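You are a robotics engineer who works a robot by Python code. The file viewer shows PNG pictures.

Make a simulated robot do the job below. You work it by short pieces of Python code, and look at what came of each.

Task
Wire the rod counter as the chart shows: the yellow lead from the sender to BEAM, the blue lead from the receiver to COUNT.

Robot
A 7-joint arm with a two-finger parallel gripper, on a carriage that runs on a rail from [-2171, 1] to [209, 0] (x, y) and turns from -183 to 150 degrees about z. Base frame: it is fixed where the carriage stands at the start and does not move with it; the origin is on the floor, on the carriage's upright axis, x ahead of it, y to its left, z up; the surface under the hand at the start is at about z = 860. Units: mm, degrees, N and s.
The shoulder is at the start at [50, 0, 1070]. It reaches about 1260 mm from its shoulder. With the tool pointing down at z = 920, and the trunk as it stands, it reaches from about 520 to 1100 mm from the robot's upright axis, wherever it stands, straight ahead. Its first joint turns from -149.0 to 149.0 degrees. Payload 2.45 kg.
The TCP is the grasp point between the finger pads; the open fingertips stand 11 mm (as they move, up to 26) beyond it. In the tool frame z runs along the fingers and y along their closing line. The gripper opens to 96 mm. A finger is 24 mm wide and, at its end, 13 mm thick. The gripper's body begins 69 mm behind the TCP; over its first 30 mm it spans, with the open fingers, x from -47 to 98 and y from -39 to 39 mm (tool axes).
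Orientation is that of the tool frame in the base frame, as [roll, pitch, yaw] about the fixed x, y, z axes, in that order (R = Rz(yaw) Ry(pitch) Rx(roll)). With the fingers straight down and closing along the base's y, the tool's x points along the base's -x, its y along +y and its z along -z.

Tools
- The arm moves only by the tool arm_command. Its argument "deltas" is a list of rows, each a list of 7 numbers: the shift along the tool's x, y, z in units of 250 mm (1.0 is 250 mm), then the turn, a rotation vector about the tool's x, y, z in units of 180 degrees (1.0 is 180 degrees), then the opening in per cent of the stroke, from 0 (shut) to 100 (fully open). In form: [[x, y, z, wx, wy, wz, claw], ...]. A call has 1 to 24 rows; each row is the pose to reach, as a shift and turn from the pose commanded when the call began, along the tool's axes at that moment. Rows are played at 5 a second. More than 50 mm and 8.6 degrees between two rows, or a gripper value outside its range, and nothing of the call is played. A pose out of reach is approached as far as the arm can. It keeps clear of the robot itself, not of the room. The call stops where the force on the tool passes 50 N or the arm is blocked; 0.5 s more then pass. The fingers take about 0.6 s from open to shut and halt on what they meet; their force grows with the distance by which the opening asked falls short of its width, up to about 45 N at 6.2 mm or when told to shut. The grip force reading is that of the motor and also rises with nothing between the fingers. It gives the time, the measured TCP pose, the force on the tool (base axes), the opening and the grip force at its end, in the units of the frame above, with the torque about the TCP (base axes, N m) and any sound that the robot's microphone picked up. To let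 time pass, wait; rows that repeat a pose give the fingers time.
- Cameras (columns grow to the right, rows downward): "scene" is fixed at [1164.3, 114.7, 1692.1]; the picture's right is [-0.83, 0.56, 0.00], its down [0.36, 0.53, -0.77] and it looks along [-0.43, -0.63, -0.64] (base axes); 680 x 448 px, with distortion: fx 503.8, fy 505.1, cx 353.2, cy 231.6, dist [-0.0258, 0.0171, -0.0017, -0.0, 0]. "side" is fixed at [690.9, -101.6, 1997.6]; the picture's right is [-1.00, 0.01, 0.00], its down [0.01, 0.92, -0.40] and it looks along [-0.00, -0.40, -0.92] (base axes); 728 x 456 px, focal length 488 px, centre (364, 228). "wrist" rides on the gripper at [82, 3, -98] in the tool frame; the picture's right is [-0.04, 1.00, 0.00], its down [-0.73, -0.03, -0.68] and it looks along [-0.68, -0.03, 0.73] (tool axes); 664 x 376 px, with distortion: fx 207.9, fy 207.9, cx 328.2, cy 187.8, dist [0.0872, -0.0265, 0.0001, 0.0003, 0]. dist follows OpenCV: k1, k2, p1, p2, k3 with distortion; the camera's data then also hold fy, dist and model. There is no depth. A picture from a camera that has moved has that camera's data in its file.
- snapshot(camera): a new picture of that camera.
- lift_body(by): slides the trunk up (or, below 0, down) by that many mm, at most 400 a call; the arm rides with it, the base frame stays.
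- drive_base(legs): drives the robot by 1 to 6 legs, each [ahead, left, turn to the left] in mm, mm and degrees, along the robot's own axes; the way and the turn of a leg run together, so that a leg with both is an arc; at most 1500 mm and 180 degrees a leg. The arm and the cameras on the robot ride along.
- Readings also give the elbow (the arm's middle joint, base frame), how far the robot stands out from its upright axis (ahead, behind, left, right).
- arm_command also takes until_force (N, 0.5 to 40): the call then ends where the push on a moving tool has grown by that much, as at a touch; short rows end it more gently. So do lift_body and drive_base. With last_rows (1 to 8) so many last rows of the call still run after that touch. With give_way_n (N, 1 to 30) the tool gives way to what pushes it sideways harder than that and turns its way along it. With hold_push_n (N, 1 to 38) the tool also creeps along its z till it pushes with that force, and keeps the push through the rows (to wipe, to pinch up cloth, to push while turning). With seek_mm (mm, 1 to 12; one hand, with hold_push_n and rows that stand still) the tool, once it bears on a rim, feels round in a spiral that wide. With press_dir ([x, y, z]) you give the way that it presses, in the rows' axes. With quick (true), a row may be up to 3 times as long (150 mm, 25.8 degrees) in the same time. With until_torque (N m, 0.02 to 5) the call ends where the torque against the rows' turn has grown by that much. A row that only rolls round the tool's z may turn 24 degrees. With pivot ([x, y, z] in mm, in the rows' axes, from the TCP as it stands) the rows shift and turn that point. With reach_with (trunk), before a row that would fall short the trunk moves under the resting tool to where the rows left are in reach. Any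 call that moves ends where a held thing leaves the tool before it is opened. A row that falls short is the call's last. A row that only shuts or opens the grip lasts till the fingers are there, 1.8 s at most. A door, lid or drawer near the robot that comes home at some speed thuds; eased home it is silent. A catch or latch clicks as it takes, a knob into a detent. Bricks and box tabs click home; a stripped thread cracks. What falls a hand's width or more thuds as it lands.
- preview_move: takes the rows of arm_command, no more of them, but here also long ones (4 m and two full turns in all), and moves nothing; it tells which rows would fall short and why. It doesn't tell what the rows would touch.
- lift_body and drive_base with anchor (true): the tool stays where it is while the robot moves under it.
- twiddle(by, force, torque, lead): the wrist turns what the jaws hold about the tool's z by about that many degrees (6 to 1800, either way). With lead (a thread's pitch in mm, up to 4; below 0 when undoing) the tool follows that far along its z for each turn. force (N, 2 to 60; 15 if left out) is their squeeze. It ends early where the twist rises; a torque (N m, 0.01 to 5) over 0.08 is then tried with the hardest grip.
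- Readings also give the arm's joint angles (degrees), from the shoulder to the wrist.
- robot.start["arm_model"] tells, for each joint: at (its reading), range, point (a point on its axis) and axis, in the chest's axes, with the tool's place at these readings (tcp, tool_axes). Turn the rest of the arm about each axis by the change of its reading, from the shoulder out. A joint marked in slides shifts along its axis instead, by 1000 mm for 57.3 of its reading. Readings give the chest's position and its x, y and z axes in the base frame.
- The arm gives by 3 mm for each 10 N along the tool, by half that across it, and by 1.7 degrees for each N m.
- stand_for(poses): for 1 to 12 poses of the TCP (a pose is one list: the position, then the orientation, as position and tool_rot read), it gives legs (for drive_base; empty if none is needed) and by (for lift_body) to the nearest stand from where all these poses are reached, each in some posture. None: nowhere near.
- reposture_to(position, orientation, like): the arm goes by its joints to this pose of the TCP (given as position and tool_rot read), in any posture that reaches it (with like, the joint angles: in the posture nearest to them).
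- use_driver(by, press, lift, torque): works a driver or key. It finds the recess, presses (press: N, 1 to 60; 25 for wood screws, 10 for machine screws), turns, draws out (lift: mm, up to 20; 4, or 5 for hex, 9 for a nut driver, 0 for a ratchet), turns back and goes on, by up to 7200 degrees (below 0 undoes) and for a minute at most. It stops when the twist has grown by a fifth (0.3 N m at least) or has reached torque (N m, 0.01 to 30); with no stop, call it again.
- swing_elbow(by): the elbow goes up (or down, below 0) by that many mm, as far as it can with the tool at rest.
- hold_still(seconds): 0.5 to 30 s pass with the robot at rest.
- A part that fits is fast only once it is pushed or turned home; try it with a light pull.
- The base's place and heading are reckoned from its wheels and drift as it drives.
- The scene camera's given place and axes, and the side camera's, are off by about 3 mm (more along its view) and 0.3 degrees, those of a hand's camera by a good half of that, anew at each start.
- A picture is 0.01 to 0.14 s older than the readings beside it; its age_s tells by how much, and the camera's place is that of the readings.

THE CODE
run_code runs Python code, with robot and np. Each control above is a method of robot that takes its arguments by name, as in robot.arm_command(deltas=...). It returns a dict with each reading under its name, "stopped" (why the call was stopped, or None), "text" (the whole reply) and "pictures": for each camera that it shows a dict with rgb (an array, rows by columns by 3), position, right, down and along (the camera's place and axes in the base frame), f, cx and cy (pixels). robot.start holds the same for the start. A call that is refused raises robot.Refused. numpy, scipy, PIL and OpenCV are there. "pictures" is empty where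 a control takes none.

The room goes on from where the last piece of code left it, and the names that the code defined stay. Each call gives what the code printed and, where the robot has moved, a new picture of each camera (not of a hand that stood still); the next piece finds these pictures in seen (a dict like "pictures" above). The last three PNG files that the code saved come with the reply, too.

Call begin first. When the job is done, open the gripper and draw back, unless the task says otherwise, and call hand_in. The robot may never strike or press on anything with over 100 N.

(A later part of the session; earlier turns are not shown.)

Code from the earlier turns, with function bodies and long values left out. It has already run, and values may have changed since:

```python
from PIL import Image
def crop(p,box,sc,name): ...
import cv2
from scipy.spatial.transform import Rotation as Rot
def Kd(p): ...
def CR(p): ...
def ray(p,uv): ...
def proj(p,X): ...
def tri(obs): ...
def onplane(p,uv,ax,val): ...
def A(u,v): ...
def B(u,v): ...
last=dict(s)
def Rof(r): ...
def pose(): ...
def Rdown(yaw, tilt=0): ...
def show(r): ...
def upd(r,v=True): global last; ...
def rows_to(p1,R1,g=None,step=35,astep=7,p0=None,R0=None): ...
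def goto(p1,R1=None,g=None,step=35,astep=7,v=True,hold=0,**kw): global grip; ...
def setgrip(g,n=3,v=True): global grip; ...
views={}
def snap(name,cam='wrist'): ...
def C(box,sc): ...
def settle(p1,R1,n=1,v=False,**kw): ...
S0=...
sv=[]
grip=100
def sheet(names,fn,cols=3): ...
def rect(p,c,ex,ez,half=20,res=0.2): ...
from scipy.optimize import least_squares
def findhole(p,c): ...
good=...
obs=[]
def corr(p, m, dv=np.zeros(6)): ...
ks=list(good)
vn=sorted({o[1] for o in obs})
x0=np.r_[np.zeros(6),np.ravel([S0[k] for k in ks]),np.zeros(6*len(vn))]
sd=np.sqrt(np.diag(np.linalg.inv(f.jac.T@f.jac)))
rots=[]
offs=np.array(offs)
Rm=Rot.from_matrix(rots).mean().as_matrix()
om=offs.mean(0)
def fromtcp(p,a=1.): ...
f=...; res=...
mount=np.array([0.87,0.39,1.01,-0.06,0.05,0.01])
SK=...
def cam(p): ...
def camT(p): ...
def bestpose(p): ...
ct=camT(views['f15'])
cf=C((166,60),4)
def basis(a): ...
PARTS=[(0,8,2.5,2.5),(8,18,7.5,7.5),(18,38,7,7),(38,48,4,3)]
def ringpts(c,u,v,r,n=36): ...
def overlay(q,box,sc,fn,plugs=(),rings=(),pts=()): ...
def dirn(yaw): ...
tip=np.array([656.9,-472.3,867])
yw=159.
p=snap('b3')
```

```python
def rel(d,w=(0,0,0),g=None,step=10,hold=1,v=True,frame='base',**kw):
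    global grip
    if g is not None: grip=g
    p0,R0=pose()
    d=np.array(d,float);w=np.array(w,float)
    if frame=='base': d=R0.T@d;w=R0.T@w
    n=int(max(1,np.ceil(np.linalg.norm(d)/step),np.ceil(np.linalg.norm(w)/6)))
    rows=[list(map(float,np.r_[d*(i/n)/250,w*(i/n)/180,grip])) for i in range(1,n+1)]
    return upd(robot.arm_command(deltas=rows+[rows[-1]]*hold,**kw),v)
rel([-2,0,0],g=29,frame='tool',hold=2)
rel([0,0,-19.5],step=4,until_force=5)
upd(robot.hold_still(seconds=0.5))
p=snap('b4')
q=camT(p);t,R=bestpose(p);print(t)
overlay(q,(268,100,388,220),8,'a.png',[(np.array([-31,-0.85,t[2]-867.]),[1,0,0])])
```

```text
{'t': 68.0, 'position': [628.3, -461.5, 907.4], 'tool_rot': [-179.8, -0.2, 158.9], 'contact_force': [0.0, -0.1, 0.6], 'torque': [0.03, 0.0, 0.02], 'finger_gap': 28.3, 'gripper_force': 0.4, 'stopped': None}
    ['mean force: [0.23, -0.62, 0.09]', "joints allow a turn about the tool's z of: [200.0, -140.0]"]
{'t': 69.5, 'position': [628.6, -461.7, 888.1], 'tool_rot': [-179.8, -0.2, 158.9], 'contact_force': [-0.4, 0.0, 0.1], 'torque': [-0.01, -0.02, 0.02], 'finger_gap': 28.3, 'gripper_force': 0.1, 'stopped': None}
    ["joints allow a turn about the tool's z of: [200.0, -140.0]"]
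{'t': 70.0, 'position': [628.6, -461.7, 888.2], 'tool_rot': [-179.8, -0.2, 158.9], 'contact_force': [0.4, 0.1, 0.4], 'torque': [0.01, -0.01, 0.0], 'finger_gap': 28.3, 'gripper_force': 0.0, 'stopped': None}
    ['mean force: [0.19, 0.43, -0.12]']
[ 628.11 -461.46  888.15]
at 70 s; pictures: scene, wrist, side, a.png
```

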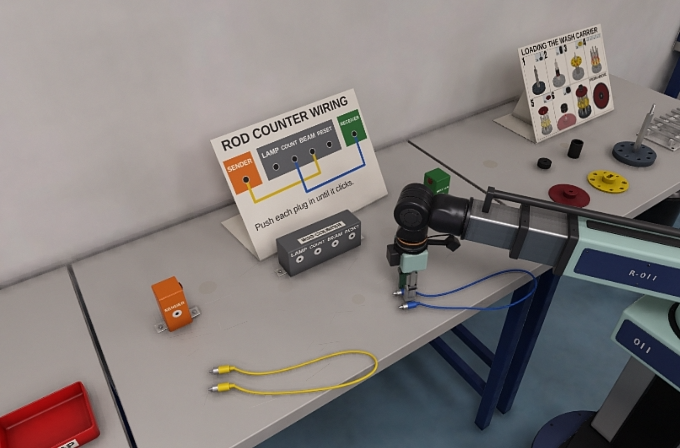

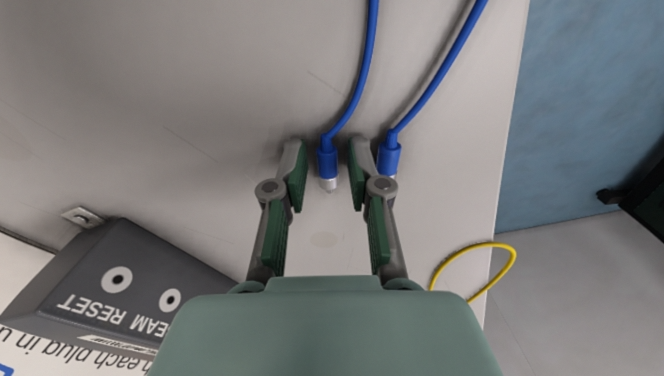

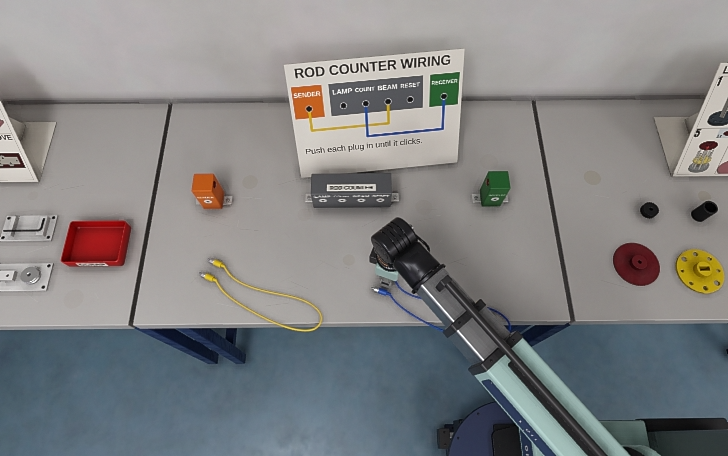

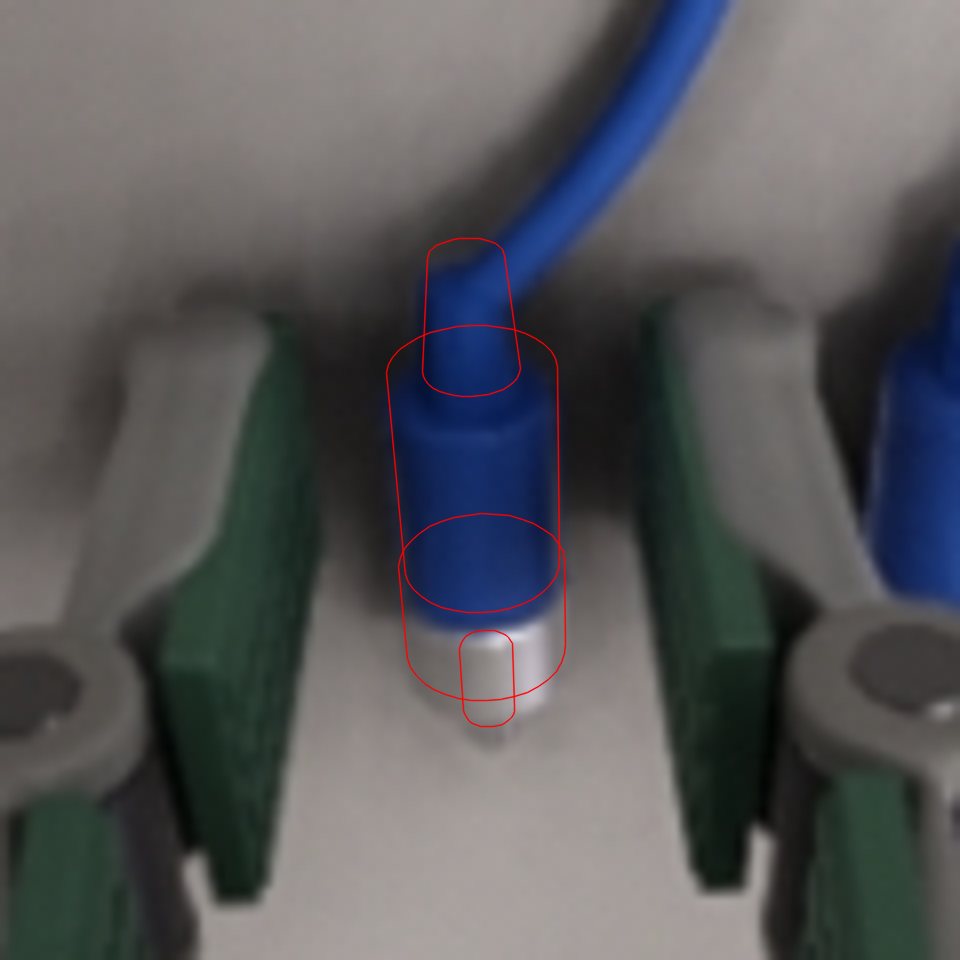

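```python
def colmask(rgb,col):
    f=rgb.astype(float)
    if col=='b': 
        m=(f[...,2]-f[...,0])/(f[...,2]+f[...,0]+10); return np.clip((m+0.03)/0.42,0,1)
    m=(0.5*(f[...,0]+f[...,1])-f[...,2])/(0.5*(f[...,0]+f[...,1])+f[...,2]+10); return np.clip((m-0.04)/0.6,0,1)
from scipy.spatial import ConvexHull
def sdf(P,uv):
    h=ConvexHull(P);return (uv@h.equations[:,:2].T+h.equations[:,2]).max(1)
def soft(q,tip,a,uv,rb=6.75,L=20.):
    a,u,v=basis(a)
    d1=sdf(proj(q,np.r_[ringpts(tip+a*18,u,v,rb),ringpts(tip+a*(18+L),u,v,rb)]),uv)
    d2=sdf(proj(q,np.r_[ringpts(tip+a*(18+L),u,v,3.9),ringpts(tip+a*(28+L),u,v,2.9)]),uv)
    return 1/(1+np.exp(np.clip(np.minimum(d1,d2)/0.45,-30,30)))
def axis(yaw,pit): return np.array([np.cos(np.radians(yaw))*np.cos(np.radians(pit)),np.sin(np.radians(yaw))*np.cos(np.radians(pit)),np.sin(np.radians(pit))])
def roi(q,tip,a,col):
    a,u,v=basis(a);P=proj(q,np.r_[ringpts(tip+a*14,u,v,10),ringpts(tip+a*42,u,v,10)])
    H,Wd=q['rgb'].shape[:2];V,U=np.mgrid[0:H,0:Wd];uv=np.c_[U.ravel(),V.ravel()]
    uv=uv[(uv[:,0]>P[:,0].min())&(uv[:,0]<P[:,0].max())&(uv[:,1]>P[:,1].min())&(uv[:,1]<P[:,1].max())]
    uv=uv[sdf(P,uv)<0];return uv,colmask(q['rgb'],col)[uv[:,1],uv[:,0]]
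def fitplug(qs,tip,yaw,col,zp=None,free=False,pit=0.,pitsd=1.):
    x=np.r_[tip,yaw,pit,6.75,20.]
    for it in range(3):
        R_=[roi(q,x[:3],axis(x[3],x[4]),col) for q in qs]
        def res(x):
            r=[(soft(q,x[:3],axis(x[3],x[4]),uv,x[5],x[6])-m)/np.sqrt(len(m))*30 for q,(uv,m) in zip(qs,R_)]
            return np.r_[np.concatenate(r),(x[4]-pit)/pitsd,(x[5]-6.75)/(1 if free else .02),(x[6]-20)/(1 if free else .02),0 if zp is None else (x[2]-zp)*50]
        f=least_squares(res,x,diff_step=None,x_scale=1.);x=f.x
    return x,f.cost
qs=[cam(views[n]) for n in ['b0','b1','b2','b3','b4']]
print(fitplug(qs,[657.5,-473.5,868],159,'b',free=True))
for n,q in zip(['b0','b1','b2','b3','b4'],qs):
    for z in (867,870): print(n,fitplug([q],[657.5,-473.5,z],159,'b',zp=z,pitsd=.05))
for uv in [(272,315),(320,540),(660,300),(635,525)]: print(uv,onplane(ct,C((268,100),8)(*uv),2,26),onplane(ct,C((268,100),8)(*uv),2,23))
# table height from box bottom corners
print(tri([(cam(views['s7']),(1,1)),(cam(views['s8']),(1,1))])[1])
tiles=[]
for n in ['s1','s2','s4','s13','s14','s15']:
    k='recv' if int(n[1:])<10 else 'sender'
    im,g=rect(cam(views[n]),SK[k]+[0,0,-20],[-1,0,0],[0,0,-1],half=35,res=0.2);im=im.copy()
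    i=int(round((35+ (SK[k][2]-20-860))/0.2));im[i,:,0]=255;tiles.append(im)
Image.fromarray(np.vstack([np.hstack(tiles[:3]),np.hstack(tiles[3:])])).save('a.png')
```

```text
(array([ 655.89, -472.51,  870.35,  159.31,    0.44,    7.  ,   19.47]), np.float64(44.297931379303556))
b0 (array([ 658.42, -473.12,  867.  ,  159.57,    0.  ,    6.75,   20.  ]), np.float64(5.429287182795873))
b0 (array([ 656.88, -472.36,  870.  ,  159.66,    0.  ,    6.75,   20.  ]), np.float64(3.5425431478851057))
b1 (array([ 656.26, -472.64,  867.  ,  159.83,    0.  ,    6.75,   20.  ]), np.float64(4.4514155993941955))
b1 (array([ 656.22, -471.78,  870.  ,  159.86,    0.  ,    6.75,   20.  ]), np.float64(2.4253990554459417))
b2 (array([ 654.98, -472.24,  867.  ,  160.04,    0.  ,    6.75,   20.  ]), np.float64(5.5965876300374084))
b2 (array([ 655.52, -472.15,  870.  ,  159.83,    0.  ,    6.75,   20.  ]), np.float64(5.864832030943269))
b3 (array([ 658.65, -474.3 ,  867.  ,  159.34,    0.  ,    6.76,   20.  ]), np.float64(7.546534850032571))
b3 (array([ 656.78, -473.67,  870.  ,  158.97,    0.  ,    6.75,   20.  ]), np.float64(4.938586854065208))
b4 (array([ 658.5 , -474.36,  867.  ,  158.9 ,    0.  ,    6.76,   20.  ]), np.float64(10.631131003141606))
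b4 (array([ 656.43, -473.46,  870.  ,  158.89,    0.  ,    6.75,   20.  ]), np.float64(7.667083385456091))
(272, 315) [  9.8 -17.3  26. ] [ 11.49 -16.81  23.  ]
(320, 540) [-13.5  -15.85  26.  ] [-11.25 -15.4   23.  ]
(660, 300) [ 9.9  14.84 26.  ] [11.59 14.56 23.  ]
(635, 525) [-12.95  13.33  26.  ] [-10.71  13.08  23.  ]
[18.003477626383194, 18.003477626383187]
at 70 s; pictures: a.png
```

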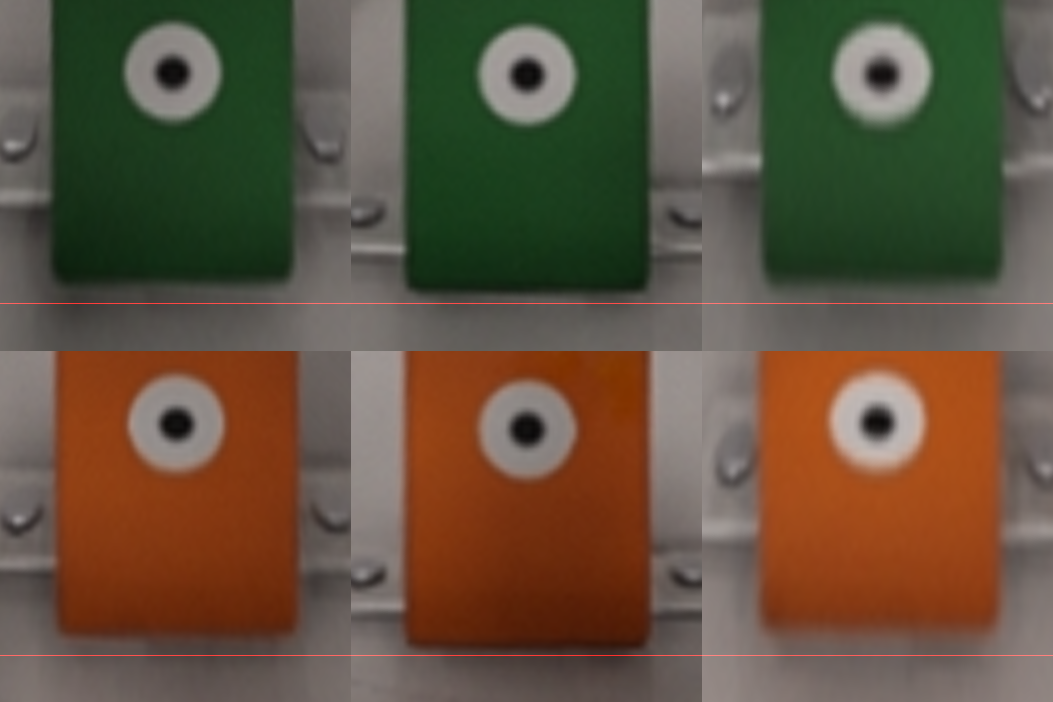

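```python
rel([0,0,-0.7],hold=1,v=False)
setgrip(18,2); setgrip(0,3)
upd(robot.hold_still(seconds=0.5))
p=snap('g1a');zg=bestpose(p)[0][2];print(bestpose(p)[0])
x,c=fitplug([camT(p)],[-31,-0.85,18.5],0,'b',zp=18.3,pitsd=.05);print(x,c)
rel([0,0,45],step=10)
upd(robot.hold_still(seconds=0.5))
p=snap('g1b')
x,c=fitplug([camT(p)],[-31,-0.85,18.5],0,'b',zp=18.3,pitsd=.05);print(x,c)
a=overlay(camT(views['g1a']),(288,110,368,210),8,None,[(x[:3],axis(x[3],x[4]))])
b=overlay(camT(p),(288,110,368,210),8,None,[(x[:3],axis(x[3],x[4]))])
Image.fromarray(np.hstack([a,b])).save('a.png')
```

```text
{'t': 71.6, 'position': [627.7, -461.7, 886.6], 'tool_rot': [-179.8, -0.2, 158.9], 'contact_force': [0.0, -0.1, -0.3], 'torque': [-0.01, 0.0, 0.02], 'finger_gap': 17.1, 'gripper_force': 0.2, 'stopped': None}
    ['mean force: [-0.09, 0.12, 0.11]', "joints allow a turn about the tool's z of: [200.0, -140.0]"]
{'t': 72.8, 'position': [627.7, -461.6, 886.6], 'tool_rot': [-179.8, -0.2, 158.9], 'contact_force': [0.0, 0.0, -0.6], 'torque': [-0.02, 0.02, -0.04], 'finger_gap': 13.6, 'gripper_force': 45.1, 'stopped': None}
    ['mean force: [-0.3, 0.08, 0.08]', "joints allow a turn about the tool's z of: [200.0, -140.0]"]
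{'t': 73.3, 'position': [627.7, -461.7, 886.6], 'tool_rot': [-179.8, -0.2, 158.9], 'contact_force': [0.2, -0.4, 0.8], 'torque': [0.02, 0.01, -0.04], 'finger_gap': 13.6, 'gripper_force': 45.0, 'stopped': None}
    ['mean force: [-0.04, -0.02, -0.29]']
[ 627.21 -461.6   886.36]
[-31.44  -1.64  18.3    1.39  -0.     6.76  20.  ] 29.482430402411325
{'t': 74.8, 'position': [628.0, -460.5, 931.2], 'tool_rot': [-179.9, -0.2, 158.9], 'contact_force': [-1.2, -0.9, 0.0], 'torque': [-0.02, -0.02, 0.0], 'finger_gap': 13.6, 'gripper_force': 45.1, 'stopped': None}
    ["joints allow a turn about the tool's z of: [200.0, -140.0]"]
{'t': 75.4, 'position': [628.0, -460.6, 931.4], 'tool_rot': [-179.8, -0.2, 158.9], 'contact_force': [-0.2, 0.4, 0.2], 'torque': [-0.01, -0.01, 0.0], 'finger_gap': 13.6, 'gripper_force': 44.6, 'stopped': None}
    ['mean force: [-0.12, -0.44, -0.22]']
[-32.26  -1.6   18.3    1.    -0.     6.75  20.  ] 11.465233542892724
at 76 s; pictures: scene, wrist, side, a.png
```

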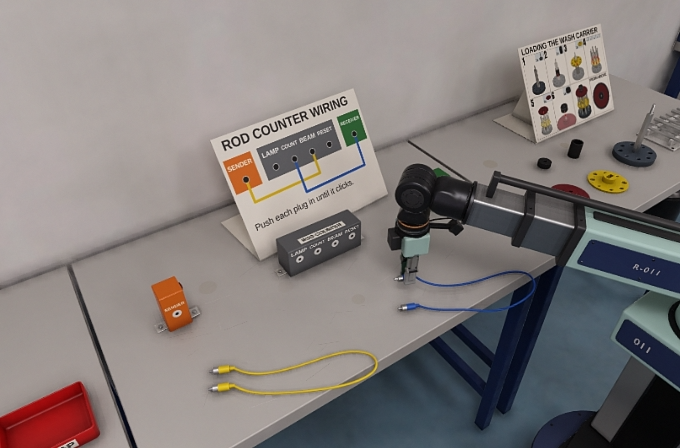

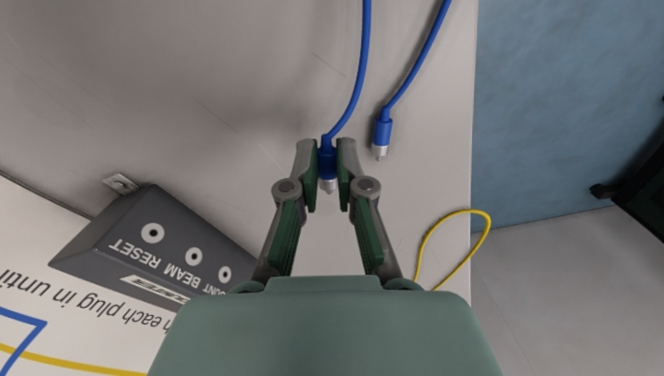

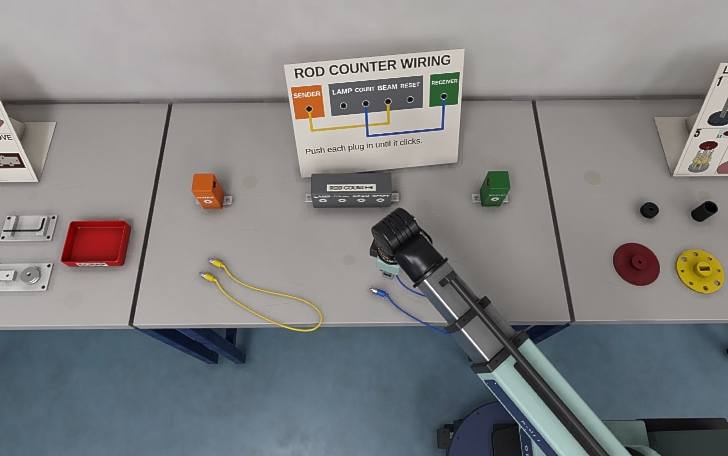

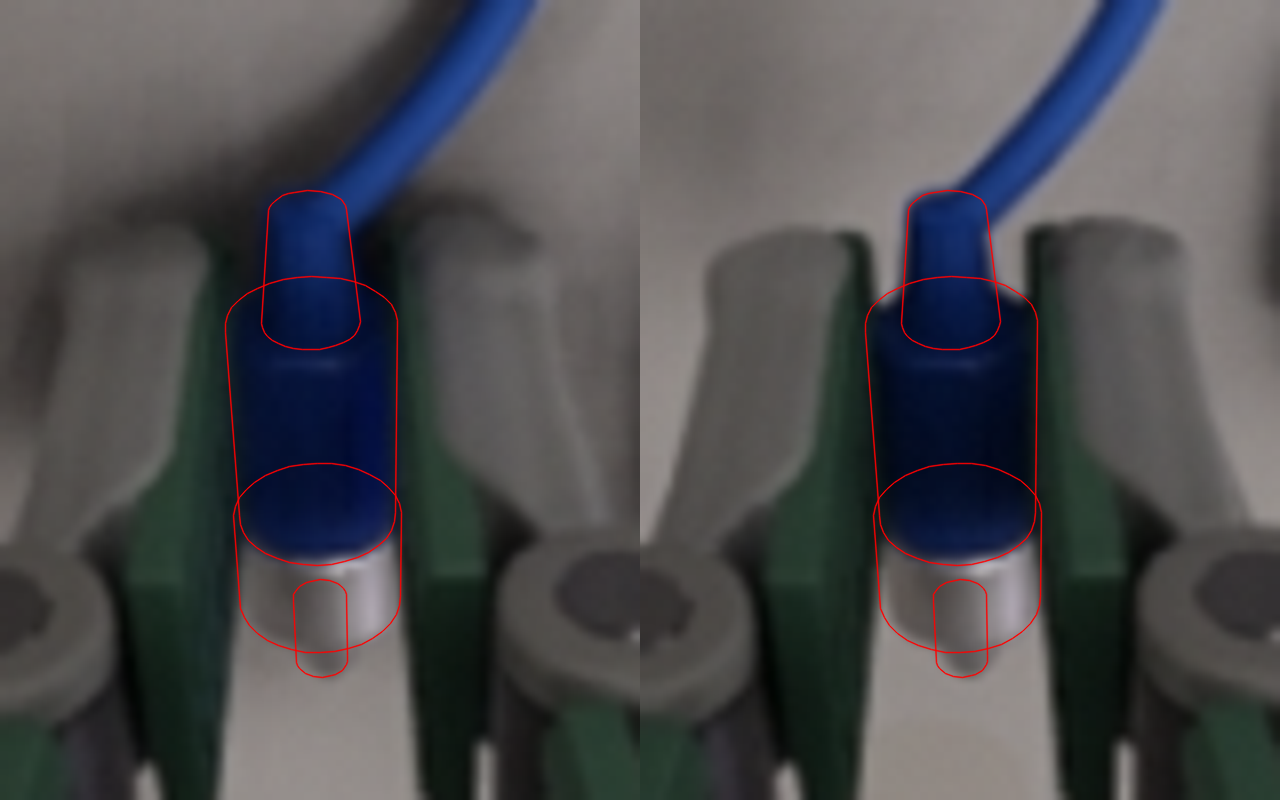

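```python
TIP=np.array([-31.6,-1.4,17.6])
def sockT(p,k,y=None):
    # socket centre as seen now, on the face plane; returns base point
    q=cam(p);uv=findhole(q,SK[k]);return onplane(q,uv,1,SK[k][1]),uv
def look(name,k,fn='a.png',box=(288,130,372,250),sc=8):
    upd(robot.hold_still(seconds=0.5),False)
    p=snap(name);t,R=bestpose(p);q=cam(p)
    tp=t+R@TIP
    X,uv=sockT(p,k)
    print('tcp',t,'rot',last['tool_rot'],'tip',tp,'hole seen',X,'hole-tip',X-tp,'model-tip',SK[k]-tp)
    a=overlay(q,box,sc,None,[(tp,R[:,0])],[(SK[k],[0,1,0])],[np.array([tp[0],SK[k][1],tp[2]])])
    b=overlay(q,box,sc,None)
    Image.fromarray(np.hstack([a,b])).save(fn)
    return X-tp
R90=Rdown(90)
goto([480,-550,935],Rdown(120),step=20,astep=5,v=False)
goto(SK['recv']-R90@TIP+[0,25,0],R90,step=20,astep=5,hold=2)
look('r1','recv')
```

```text
{'t': 80.2, 'position': [358.5, -594.6, 924.2], 'tool_rot': [-179.7, -0.2, 89.8], 'contact_force': [0.3, 0.6, -0.2], 'torque': [-0.01, -0.01, -0.01], 'finger_gap': 13.6, 'gripper_force': 44.8, 'stopped': None}
    ['mean force: [-0.9, -0.28, 0.16]', "joints allow a turn about the tool's z of: [160.0, -180.0]"]
tcp [ 358.69 -594.81  924.16] rot [-179.7, -0.2, 89.8] tip [ 357.06 -626.33  906.44] hole seen [ 357.41 -651.2   906.42] hole-tip [  0.35 -24.87  -0.02] model-tip [  0.44 -24.87  -0.84]
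at 82 s; pictures: scene, wrist, side, a.png
```

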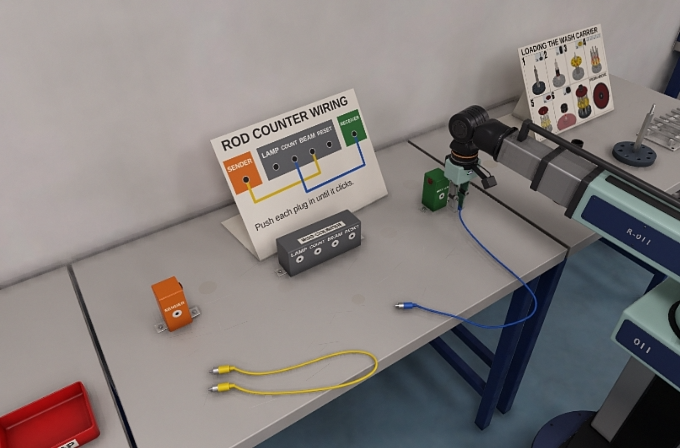

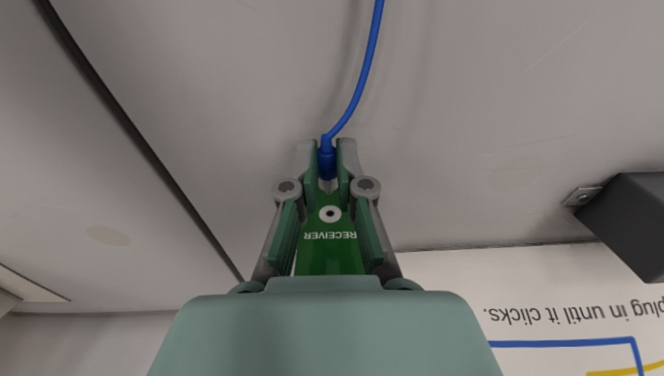

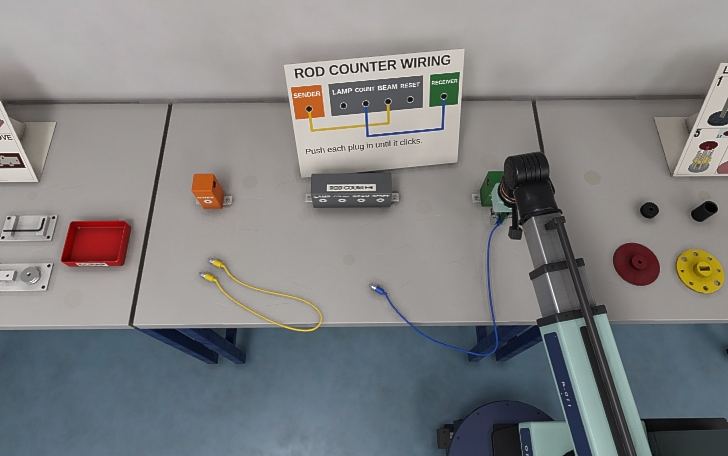

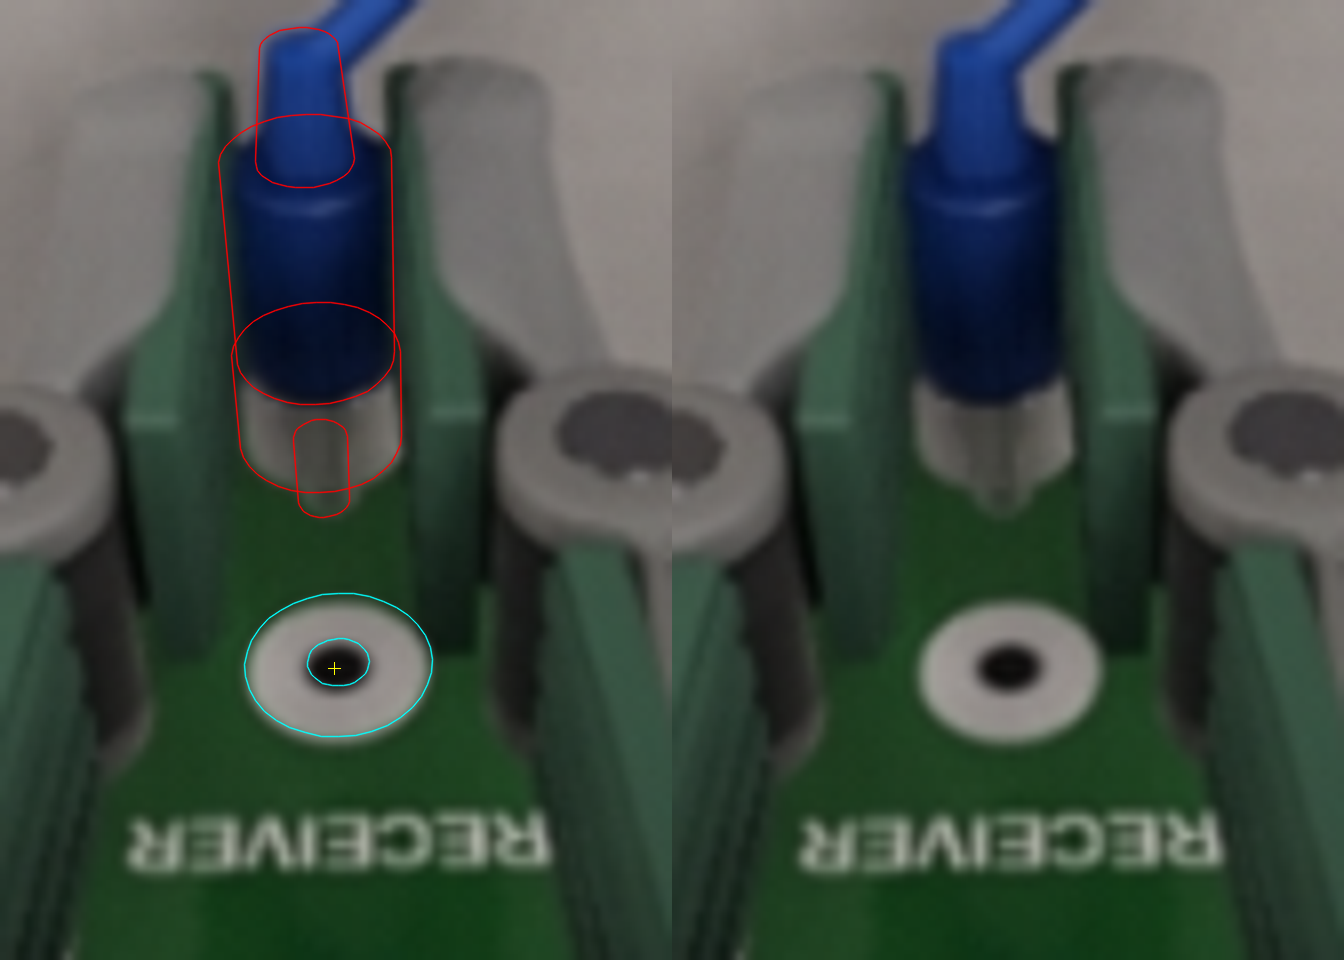

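```python
rel([0.2,-17,-0.2],step=6)
d=look('r2','recv','b.png')
r=rel([0,-19,0],step=1,hold=0,until_force=5)
p=snap('r3');t,R=bestpose(p);print(t,t+R@TIP)
q=cam(p);Image.fromarray(np.hstack([overlay(q,(288,130,372,250),8,None,[(t+R@TIP,R[:,0])],[(SK['recv'],[0,1,0])]),overlay(q,(288,130,372,250),8,None)])).save('a.png')
```

```text
{'t': 82.7, 'position': [358.4, -610.6, 923.4], 'tool_rot': [-179.9, -0.2, 89.8], 'contact_force': [1.0, -0.4, -0.3], 'torque': [0.03, -0.03, 0.02], 'finger_gap': 13.6, 'gripper_force': 44.8, 'stopped': None}
    ["joints allow a turn about the tool's z of: [160.0, -180.0]"]
tcp [ 358.58 -610.99  923.35] rot [180.0, -0.2, 89.8] tip [ 357.05 -642.54  905.67] hole seen [ 356.97 -651.2   905.03] hole-tip [-0.08 -8.66 -0.64] model-tip [ 0.45 -8.66 -0.07]
{'t': 87.9, 'position': [358.4, -619.7, 924.1], 'tool_rot': [180.0, -0.2, 89.7], 'contact_force': [-0.7, 0.9, 0.3], 'torque': [0.03, -0.01, 0.0], 'finger_gap': 13.6, 'gripper_force': 44.8, 'stopped': "stopped in row 13: the force on the tool changed by as much as was asked; the commanded pose now lies on the row's line, as far along as the tool got"}
    ["joints allow a turn about the tool's z of: [160.0, -180.0]", "stopped in row 13: the force on the tool changed by as much as was asked; the commanded pose now lies on the row's line, as far along as the tool got"]
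[ 358.39 -619.45  924.32] [ 356.81 -650.98  906.61]
at 89 s; pictures: scene, wrist, side, b.png, a.png
```

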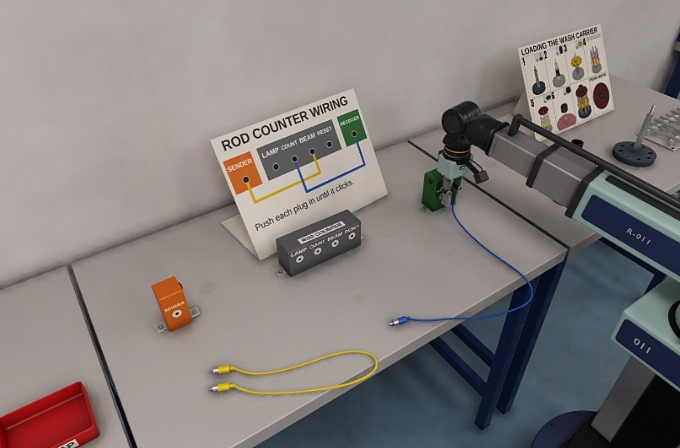

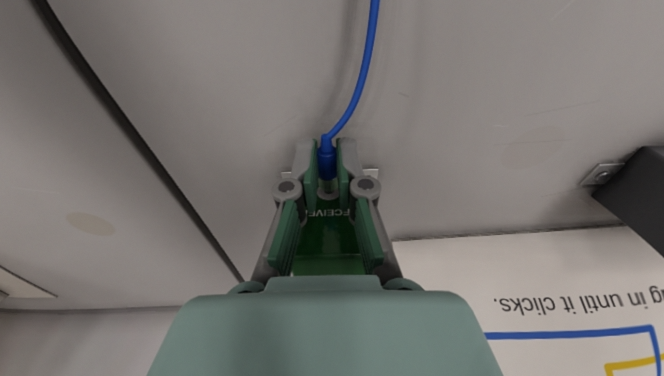

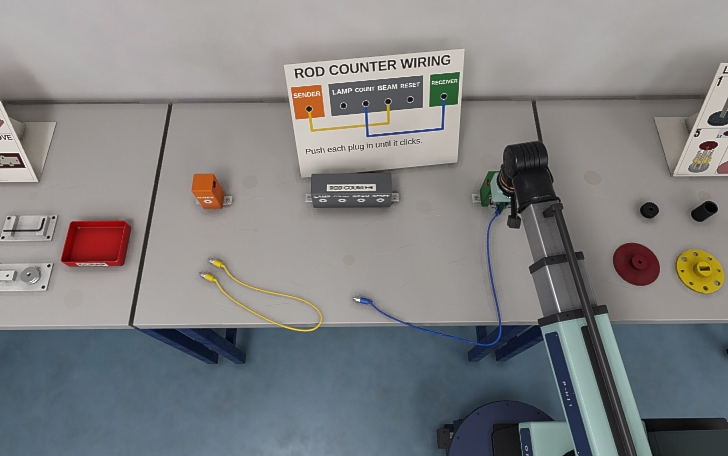

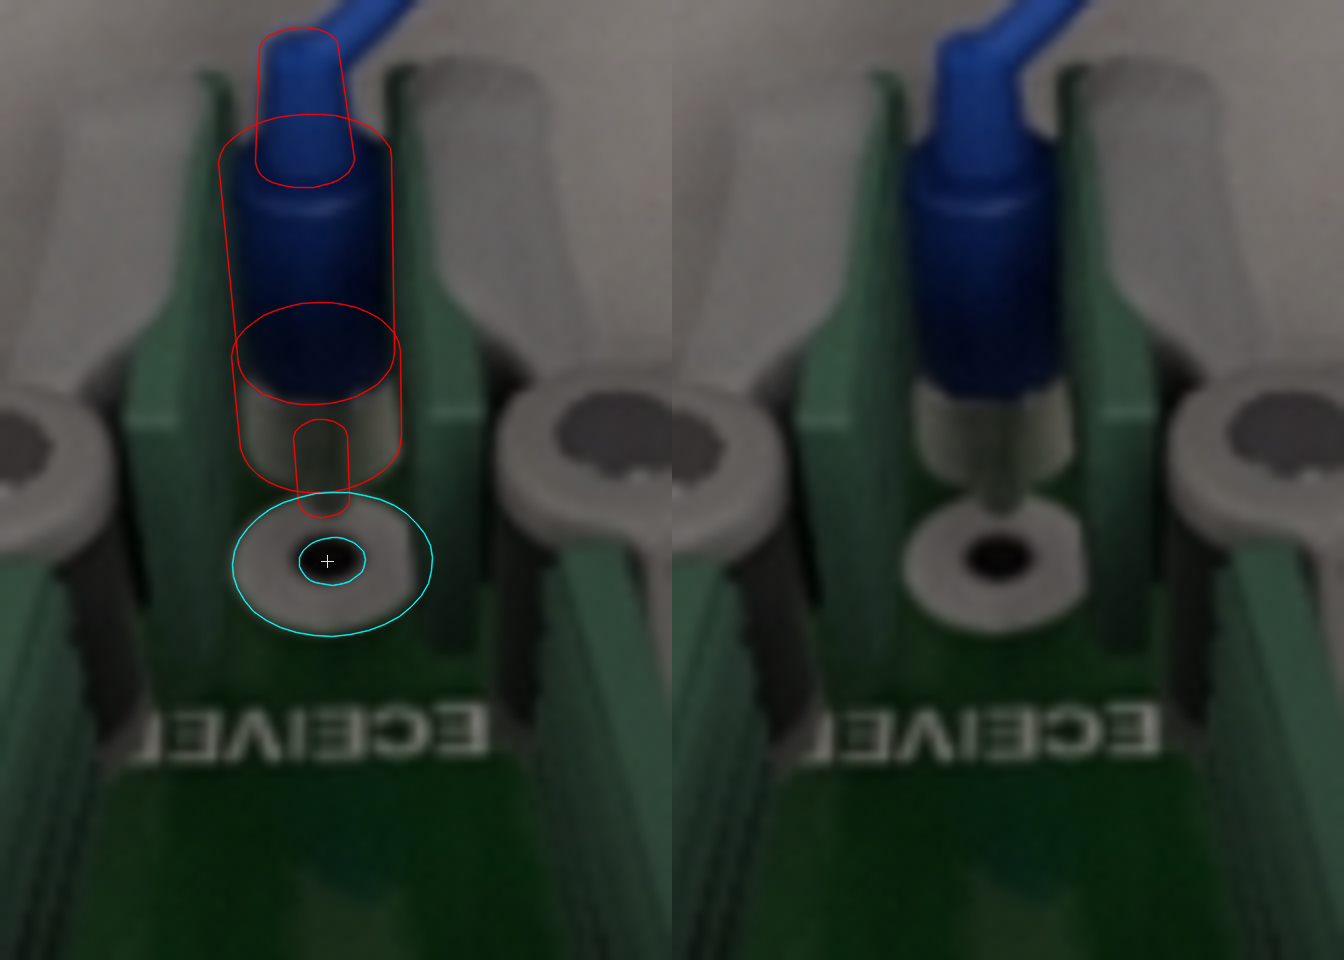

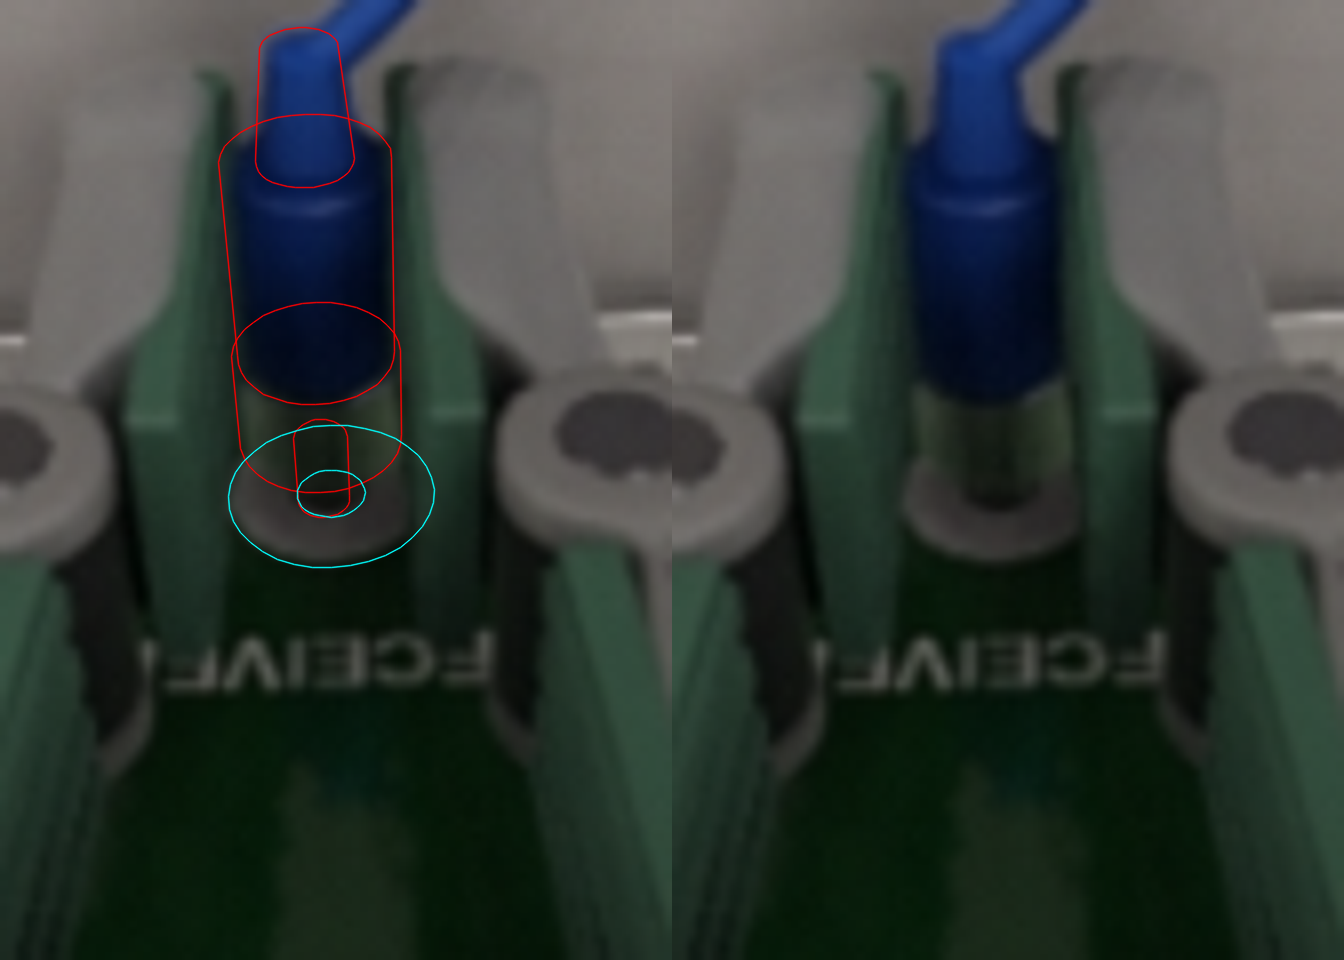

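```python
def shot(name,k,fn='a.png',box=(288,130,372,250)):
    p=snap(name);t,R=bestpose(p);print('tcp',t,'tip',t+R@TIP,'tip-sock',t+R@TIP-SK[k])
    q=cam(p);Image.fromarray(np.hstack([overlay(q,box,8,None,[(t+R@TIP,R[:,0])],[(SK[k],[0,1,0])]),overlay(q,box,8,None)])).save(fn)
rel([0,2.5,0],hold=0,v=False)
rel([0.4,0,-1.6],hold=1)
r=rel([0,-12,0],step=0.8,hold=0,until_force=6)
shot('r4','recv')
```

```text
{'t': 95.6, 'position': [359.1, -617.7, 924.0], 'tool_rot': [-179.9, -0.1, 89.7], 'contact_force': [-2.4, 1.3, 2.5], 'torque': [-0.04, 0.08, -0.13], 'finger_gap': 13.6, 'gripper_force': 44.8, 'stopped': None}
    ["joints allow a turn about the tool's z of: [160.0, -180.0]"]
{'t': 98.7, 'position': [358.5, -622.7, 923.1], 'tool_rot': [-179.7, -0.3, 89.4], 'contact_force': [-2.8, 1.5, 2.4], 'torque': [-0.06, 0.05, -0.06], 'finger_gap': 13.6, 'gripper_force': 45.3, 'stopped': "stopped in row 11: the force on the tool changed by as much as was asked; the commanded pose now lies on the row's line, as far along as the tool got"}
    ["joints allow a turn about the tool's z of: [160.0, -180.0]", "stopped in row 11: the force on the tool changed by as much as was asked; the commanded pose now lies on the row's line, as far along as the tool got"]
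tcp [ 358.64 -622.19  923.59] tip [ 356.83 -653.68  905.84] tip-sock [-0.67 -2.48  0.24]
at 100 s; pictures: scene, wrist, side, a.png
```

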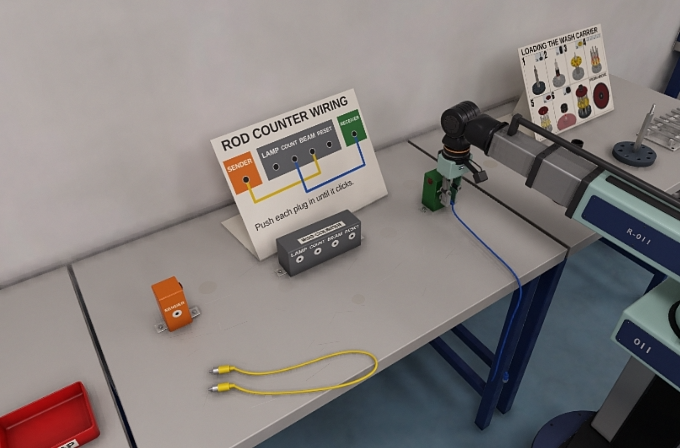

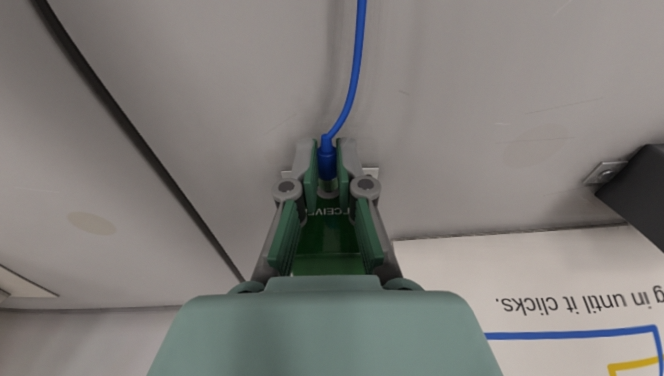

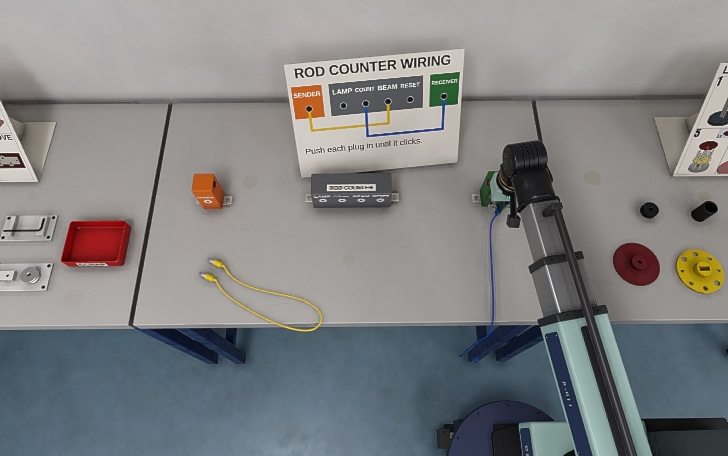

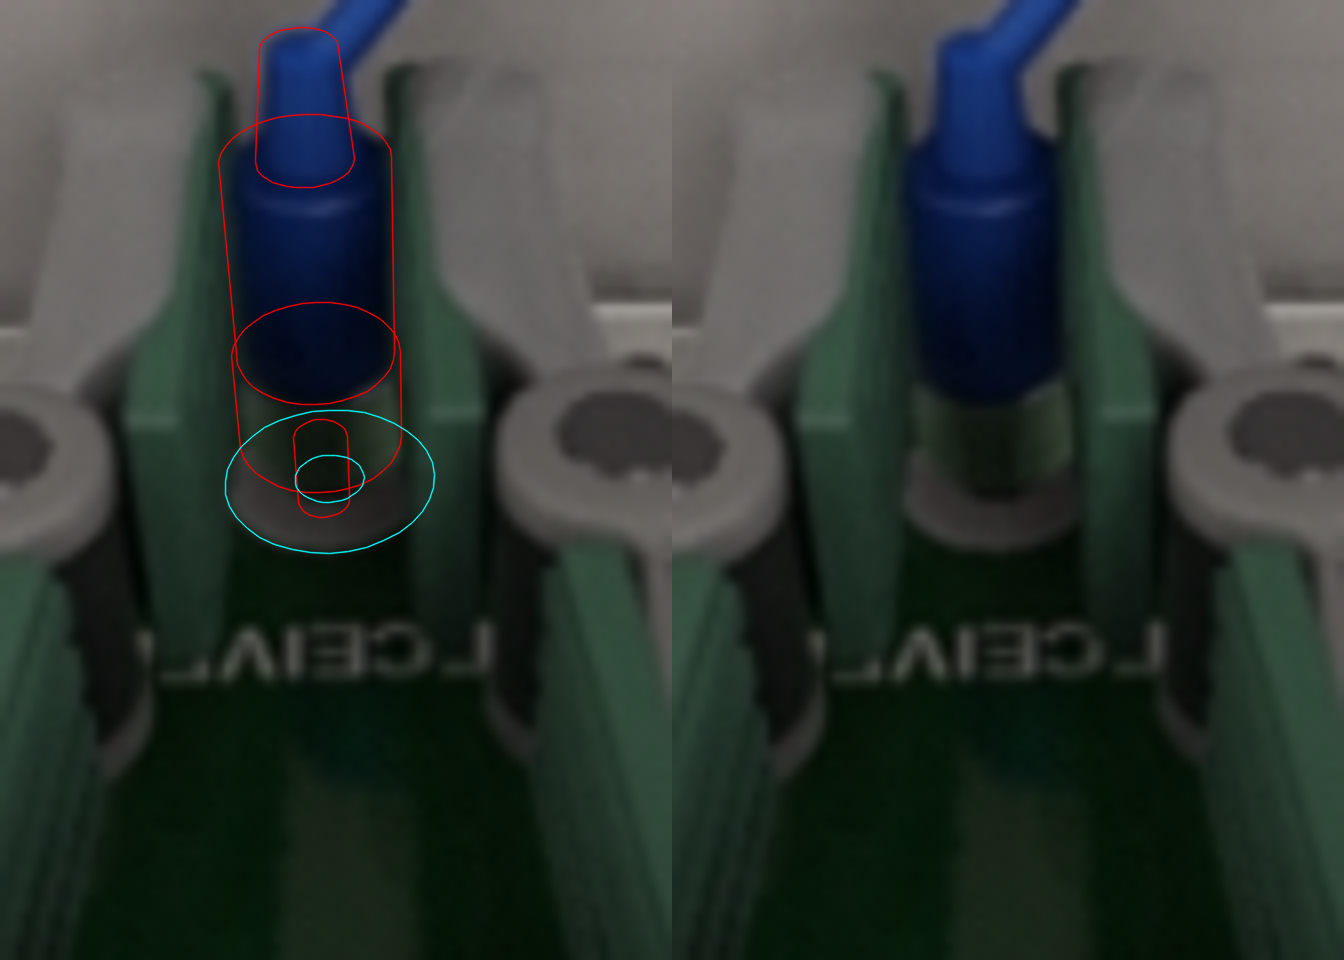

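```python
r=rel([-0.4,0,0.8],hold=3)
r=rel([0,-10,0],step=0.6,hold=0,until_force=20)
print(r['text'])
shot('r5','recv')
```

```text
{'t': 105.3, 'position': [358.6, -622.7, 923.0], 'tool_rot': [-179.7, -0.3, 89.4], 'contact_force': [-1.3, 0.6, 2.3], 'torque': [-0.06, 0.02, -0.05], 'finger_gap': 13.6, 'gripper_force': 44.7, 'stopped': None}
    ['mean force: [-2.25, 1.12, 2.48]', "joints allow a turn about the tool's z of: [160.0, -180.0]"]
{'t': 109.5, 'position': [359.4, -627.7, 924.9], 'tool_rot': [-179.8, -0.9, 89.5], 'contact_force': [-2.1, 10.2, 0.9], 'torque': [0.11, 0.04, -0.05], 'finger_gap': 13.6, 'gripper_force': 44.7, 'stopped': None}
    ["joints allow a turn about the tool's z of: [160.0, -180.0]", 'heard: snap']
t: 109.5
position: [359.4, -627.7, 924.9]
tool_rot: [-179.8, -0.9, 89.5]
contact_force: [-2.1, 10.2, 0.9]
torque: [0.11, 0.04, -0.05]
finger_gap: 13.6
gripper_force: 44.7
joint angles: [80.7, 96.3, 5.0, 5.5, -0.1, -97.2, 9.8]
elbow: [342.7, -536.6, 1131.9]
joints allow a turn about the tool's z of: [160.0, -180.0]
trunk travel left (down, up): [-575.0, 135.0]
robot x, y, heading: [205.2, -2.4, -0.1]
stands out: [218.0, 2587.0, 293.0, 676.0]
chest position: [205.7, 1.6, 1069.0]
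chest axes: [[1.0, 0.0, 0.0002], [0.0, 1.0, -0.0008], [-0.0002, 0.0008, 1.0]]
heard: snap
tcp [ 359.14 -627.7   925.14] tip [ 357.38 -659.03  907.09] tip-sock [-0.12 -7.83  1.49]
at 111 s; pictures: scene, wrist, side, a.png
```

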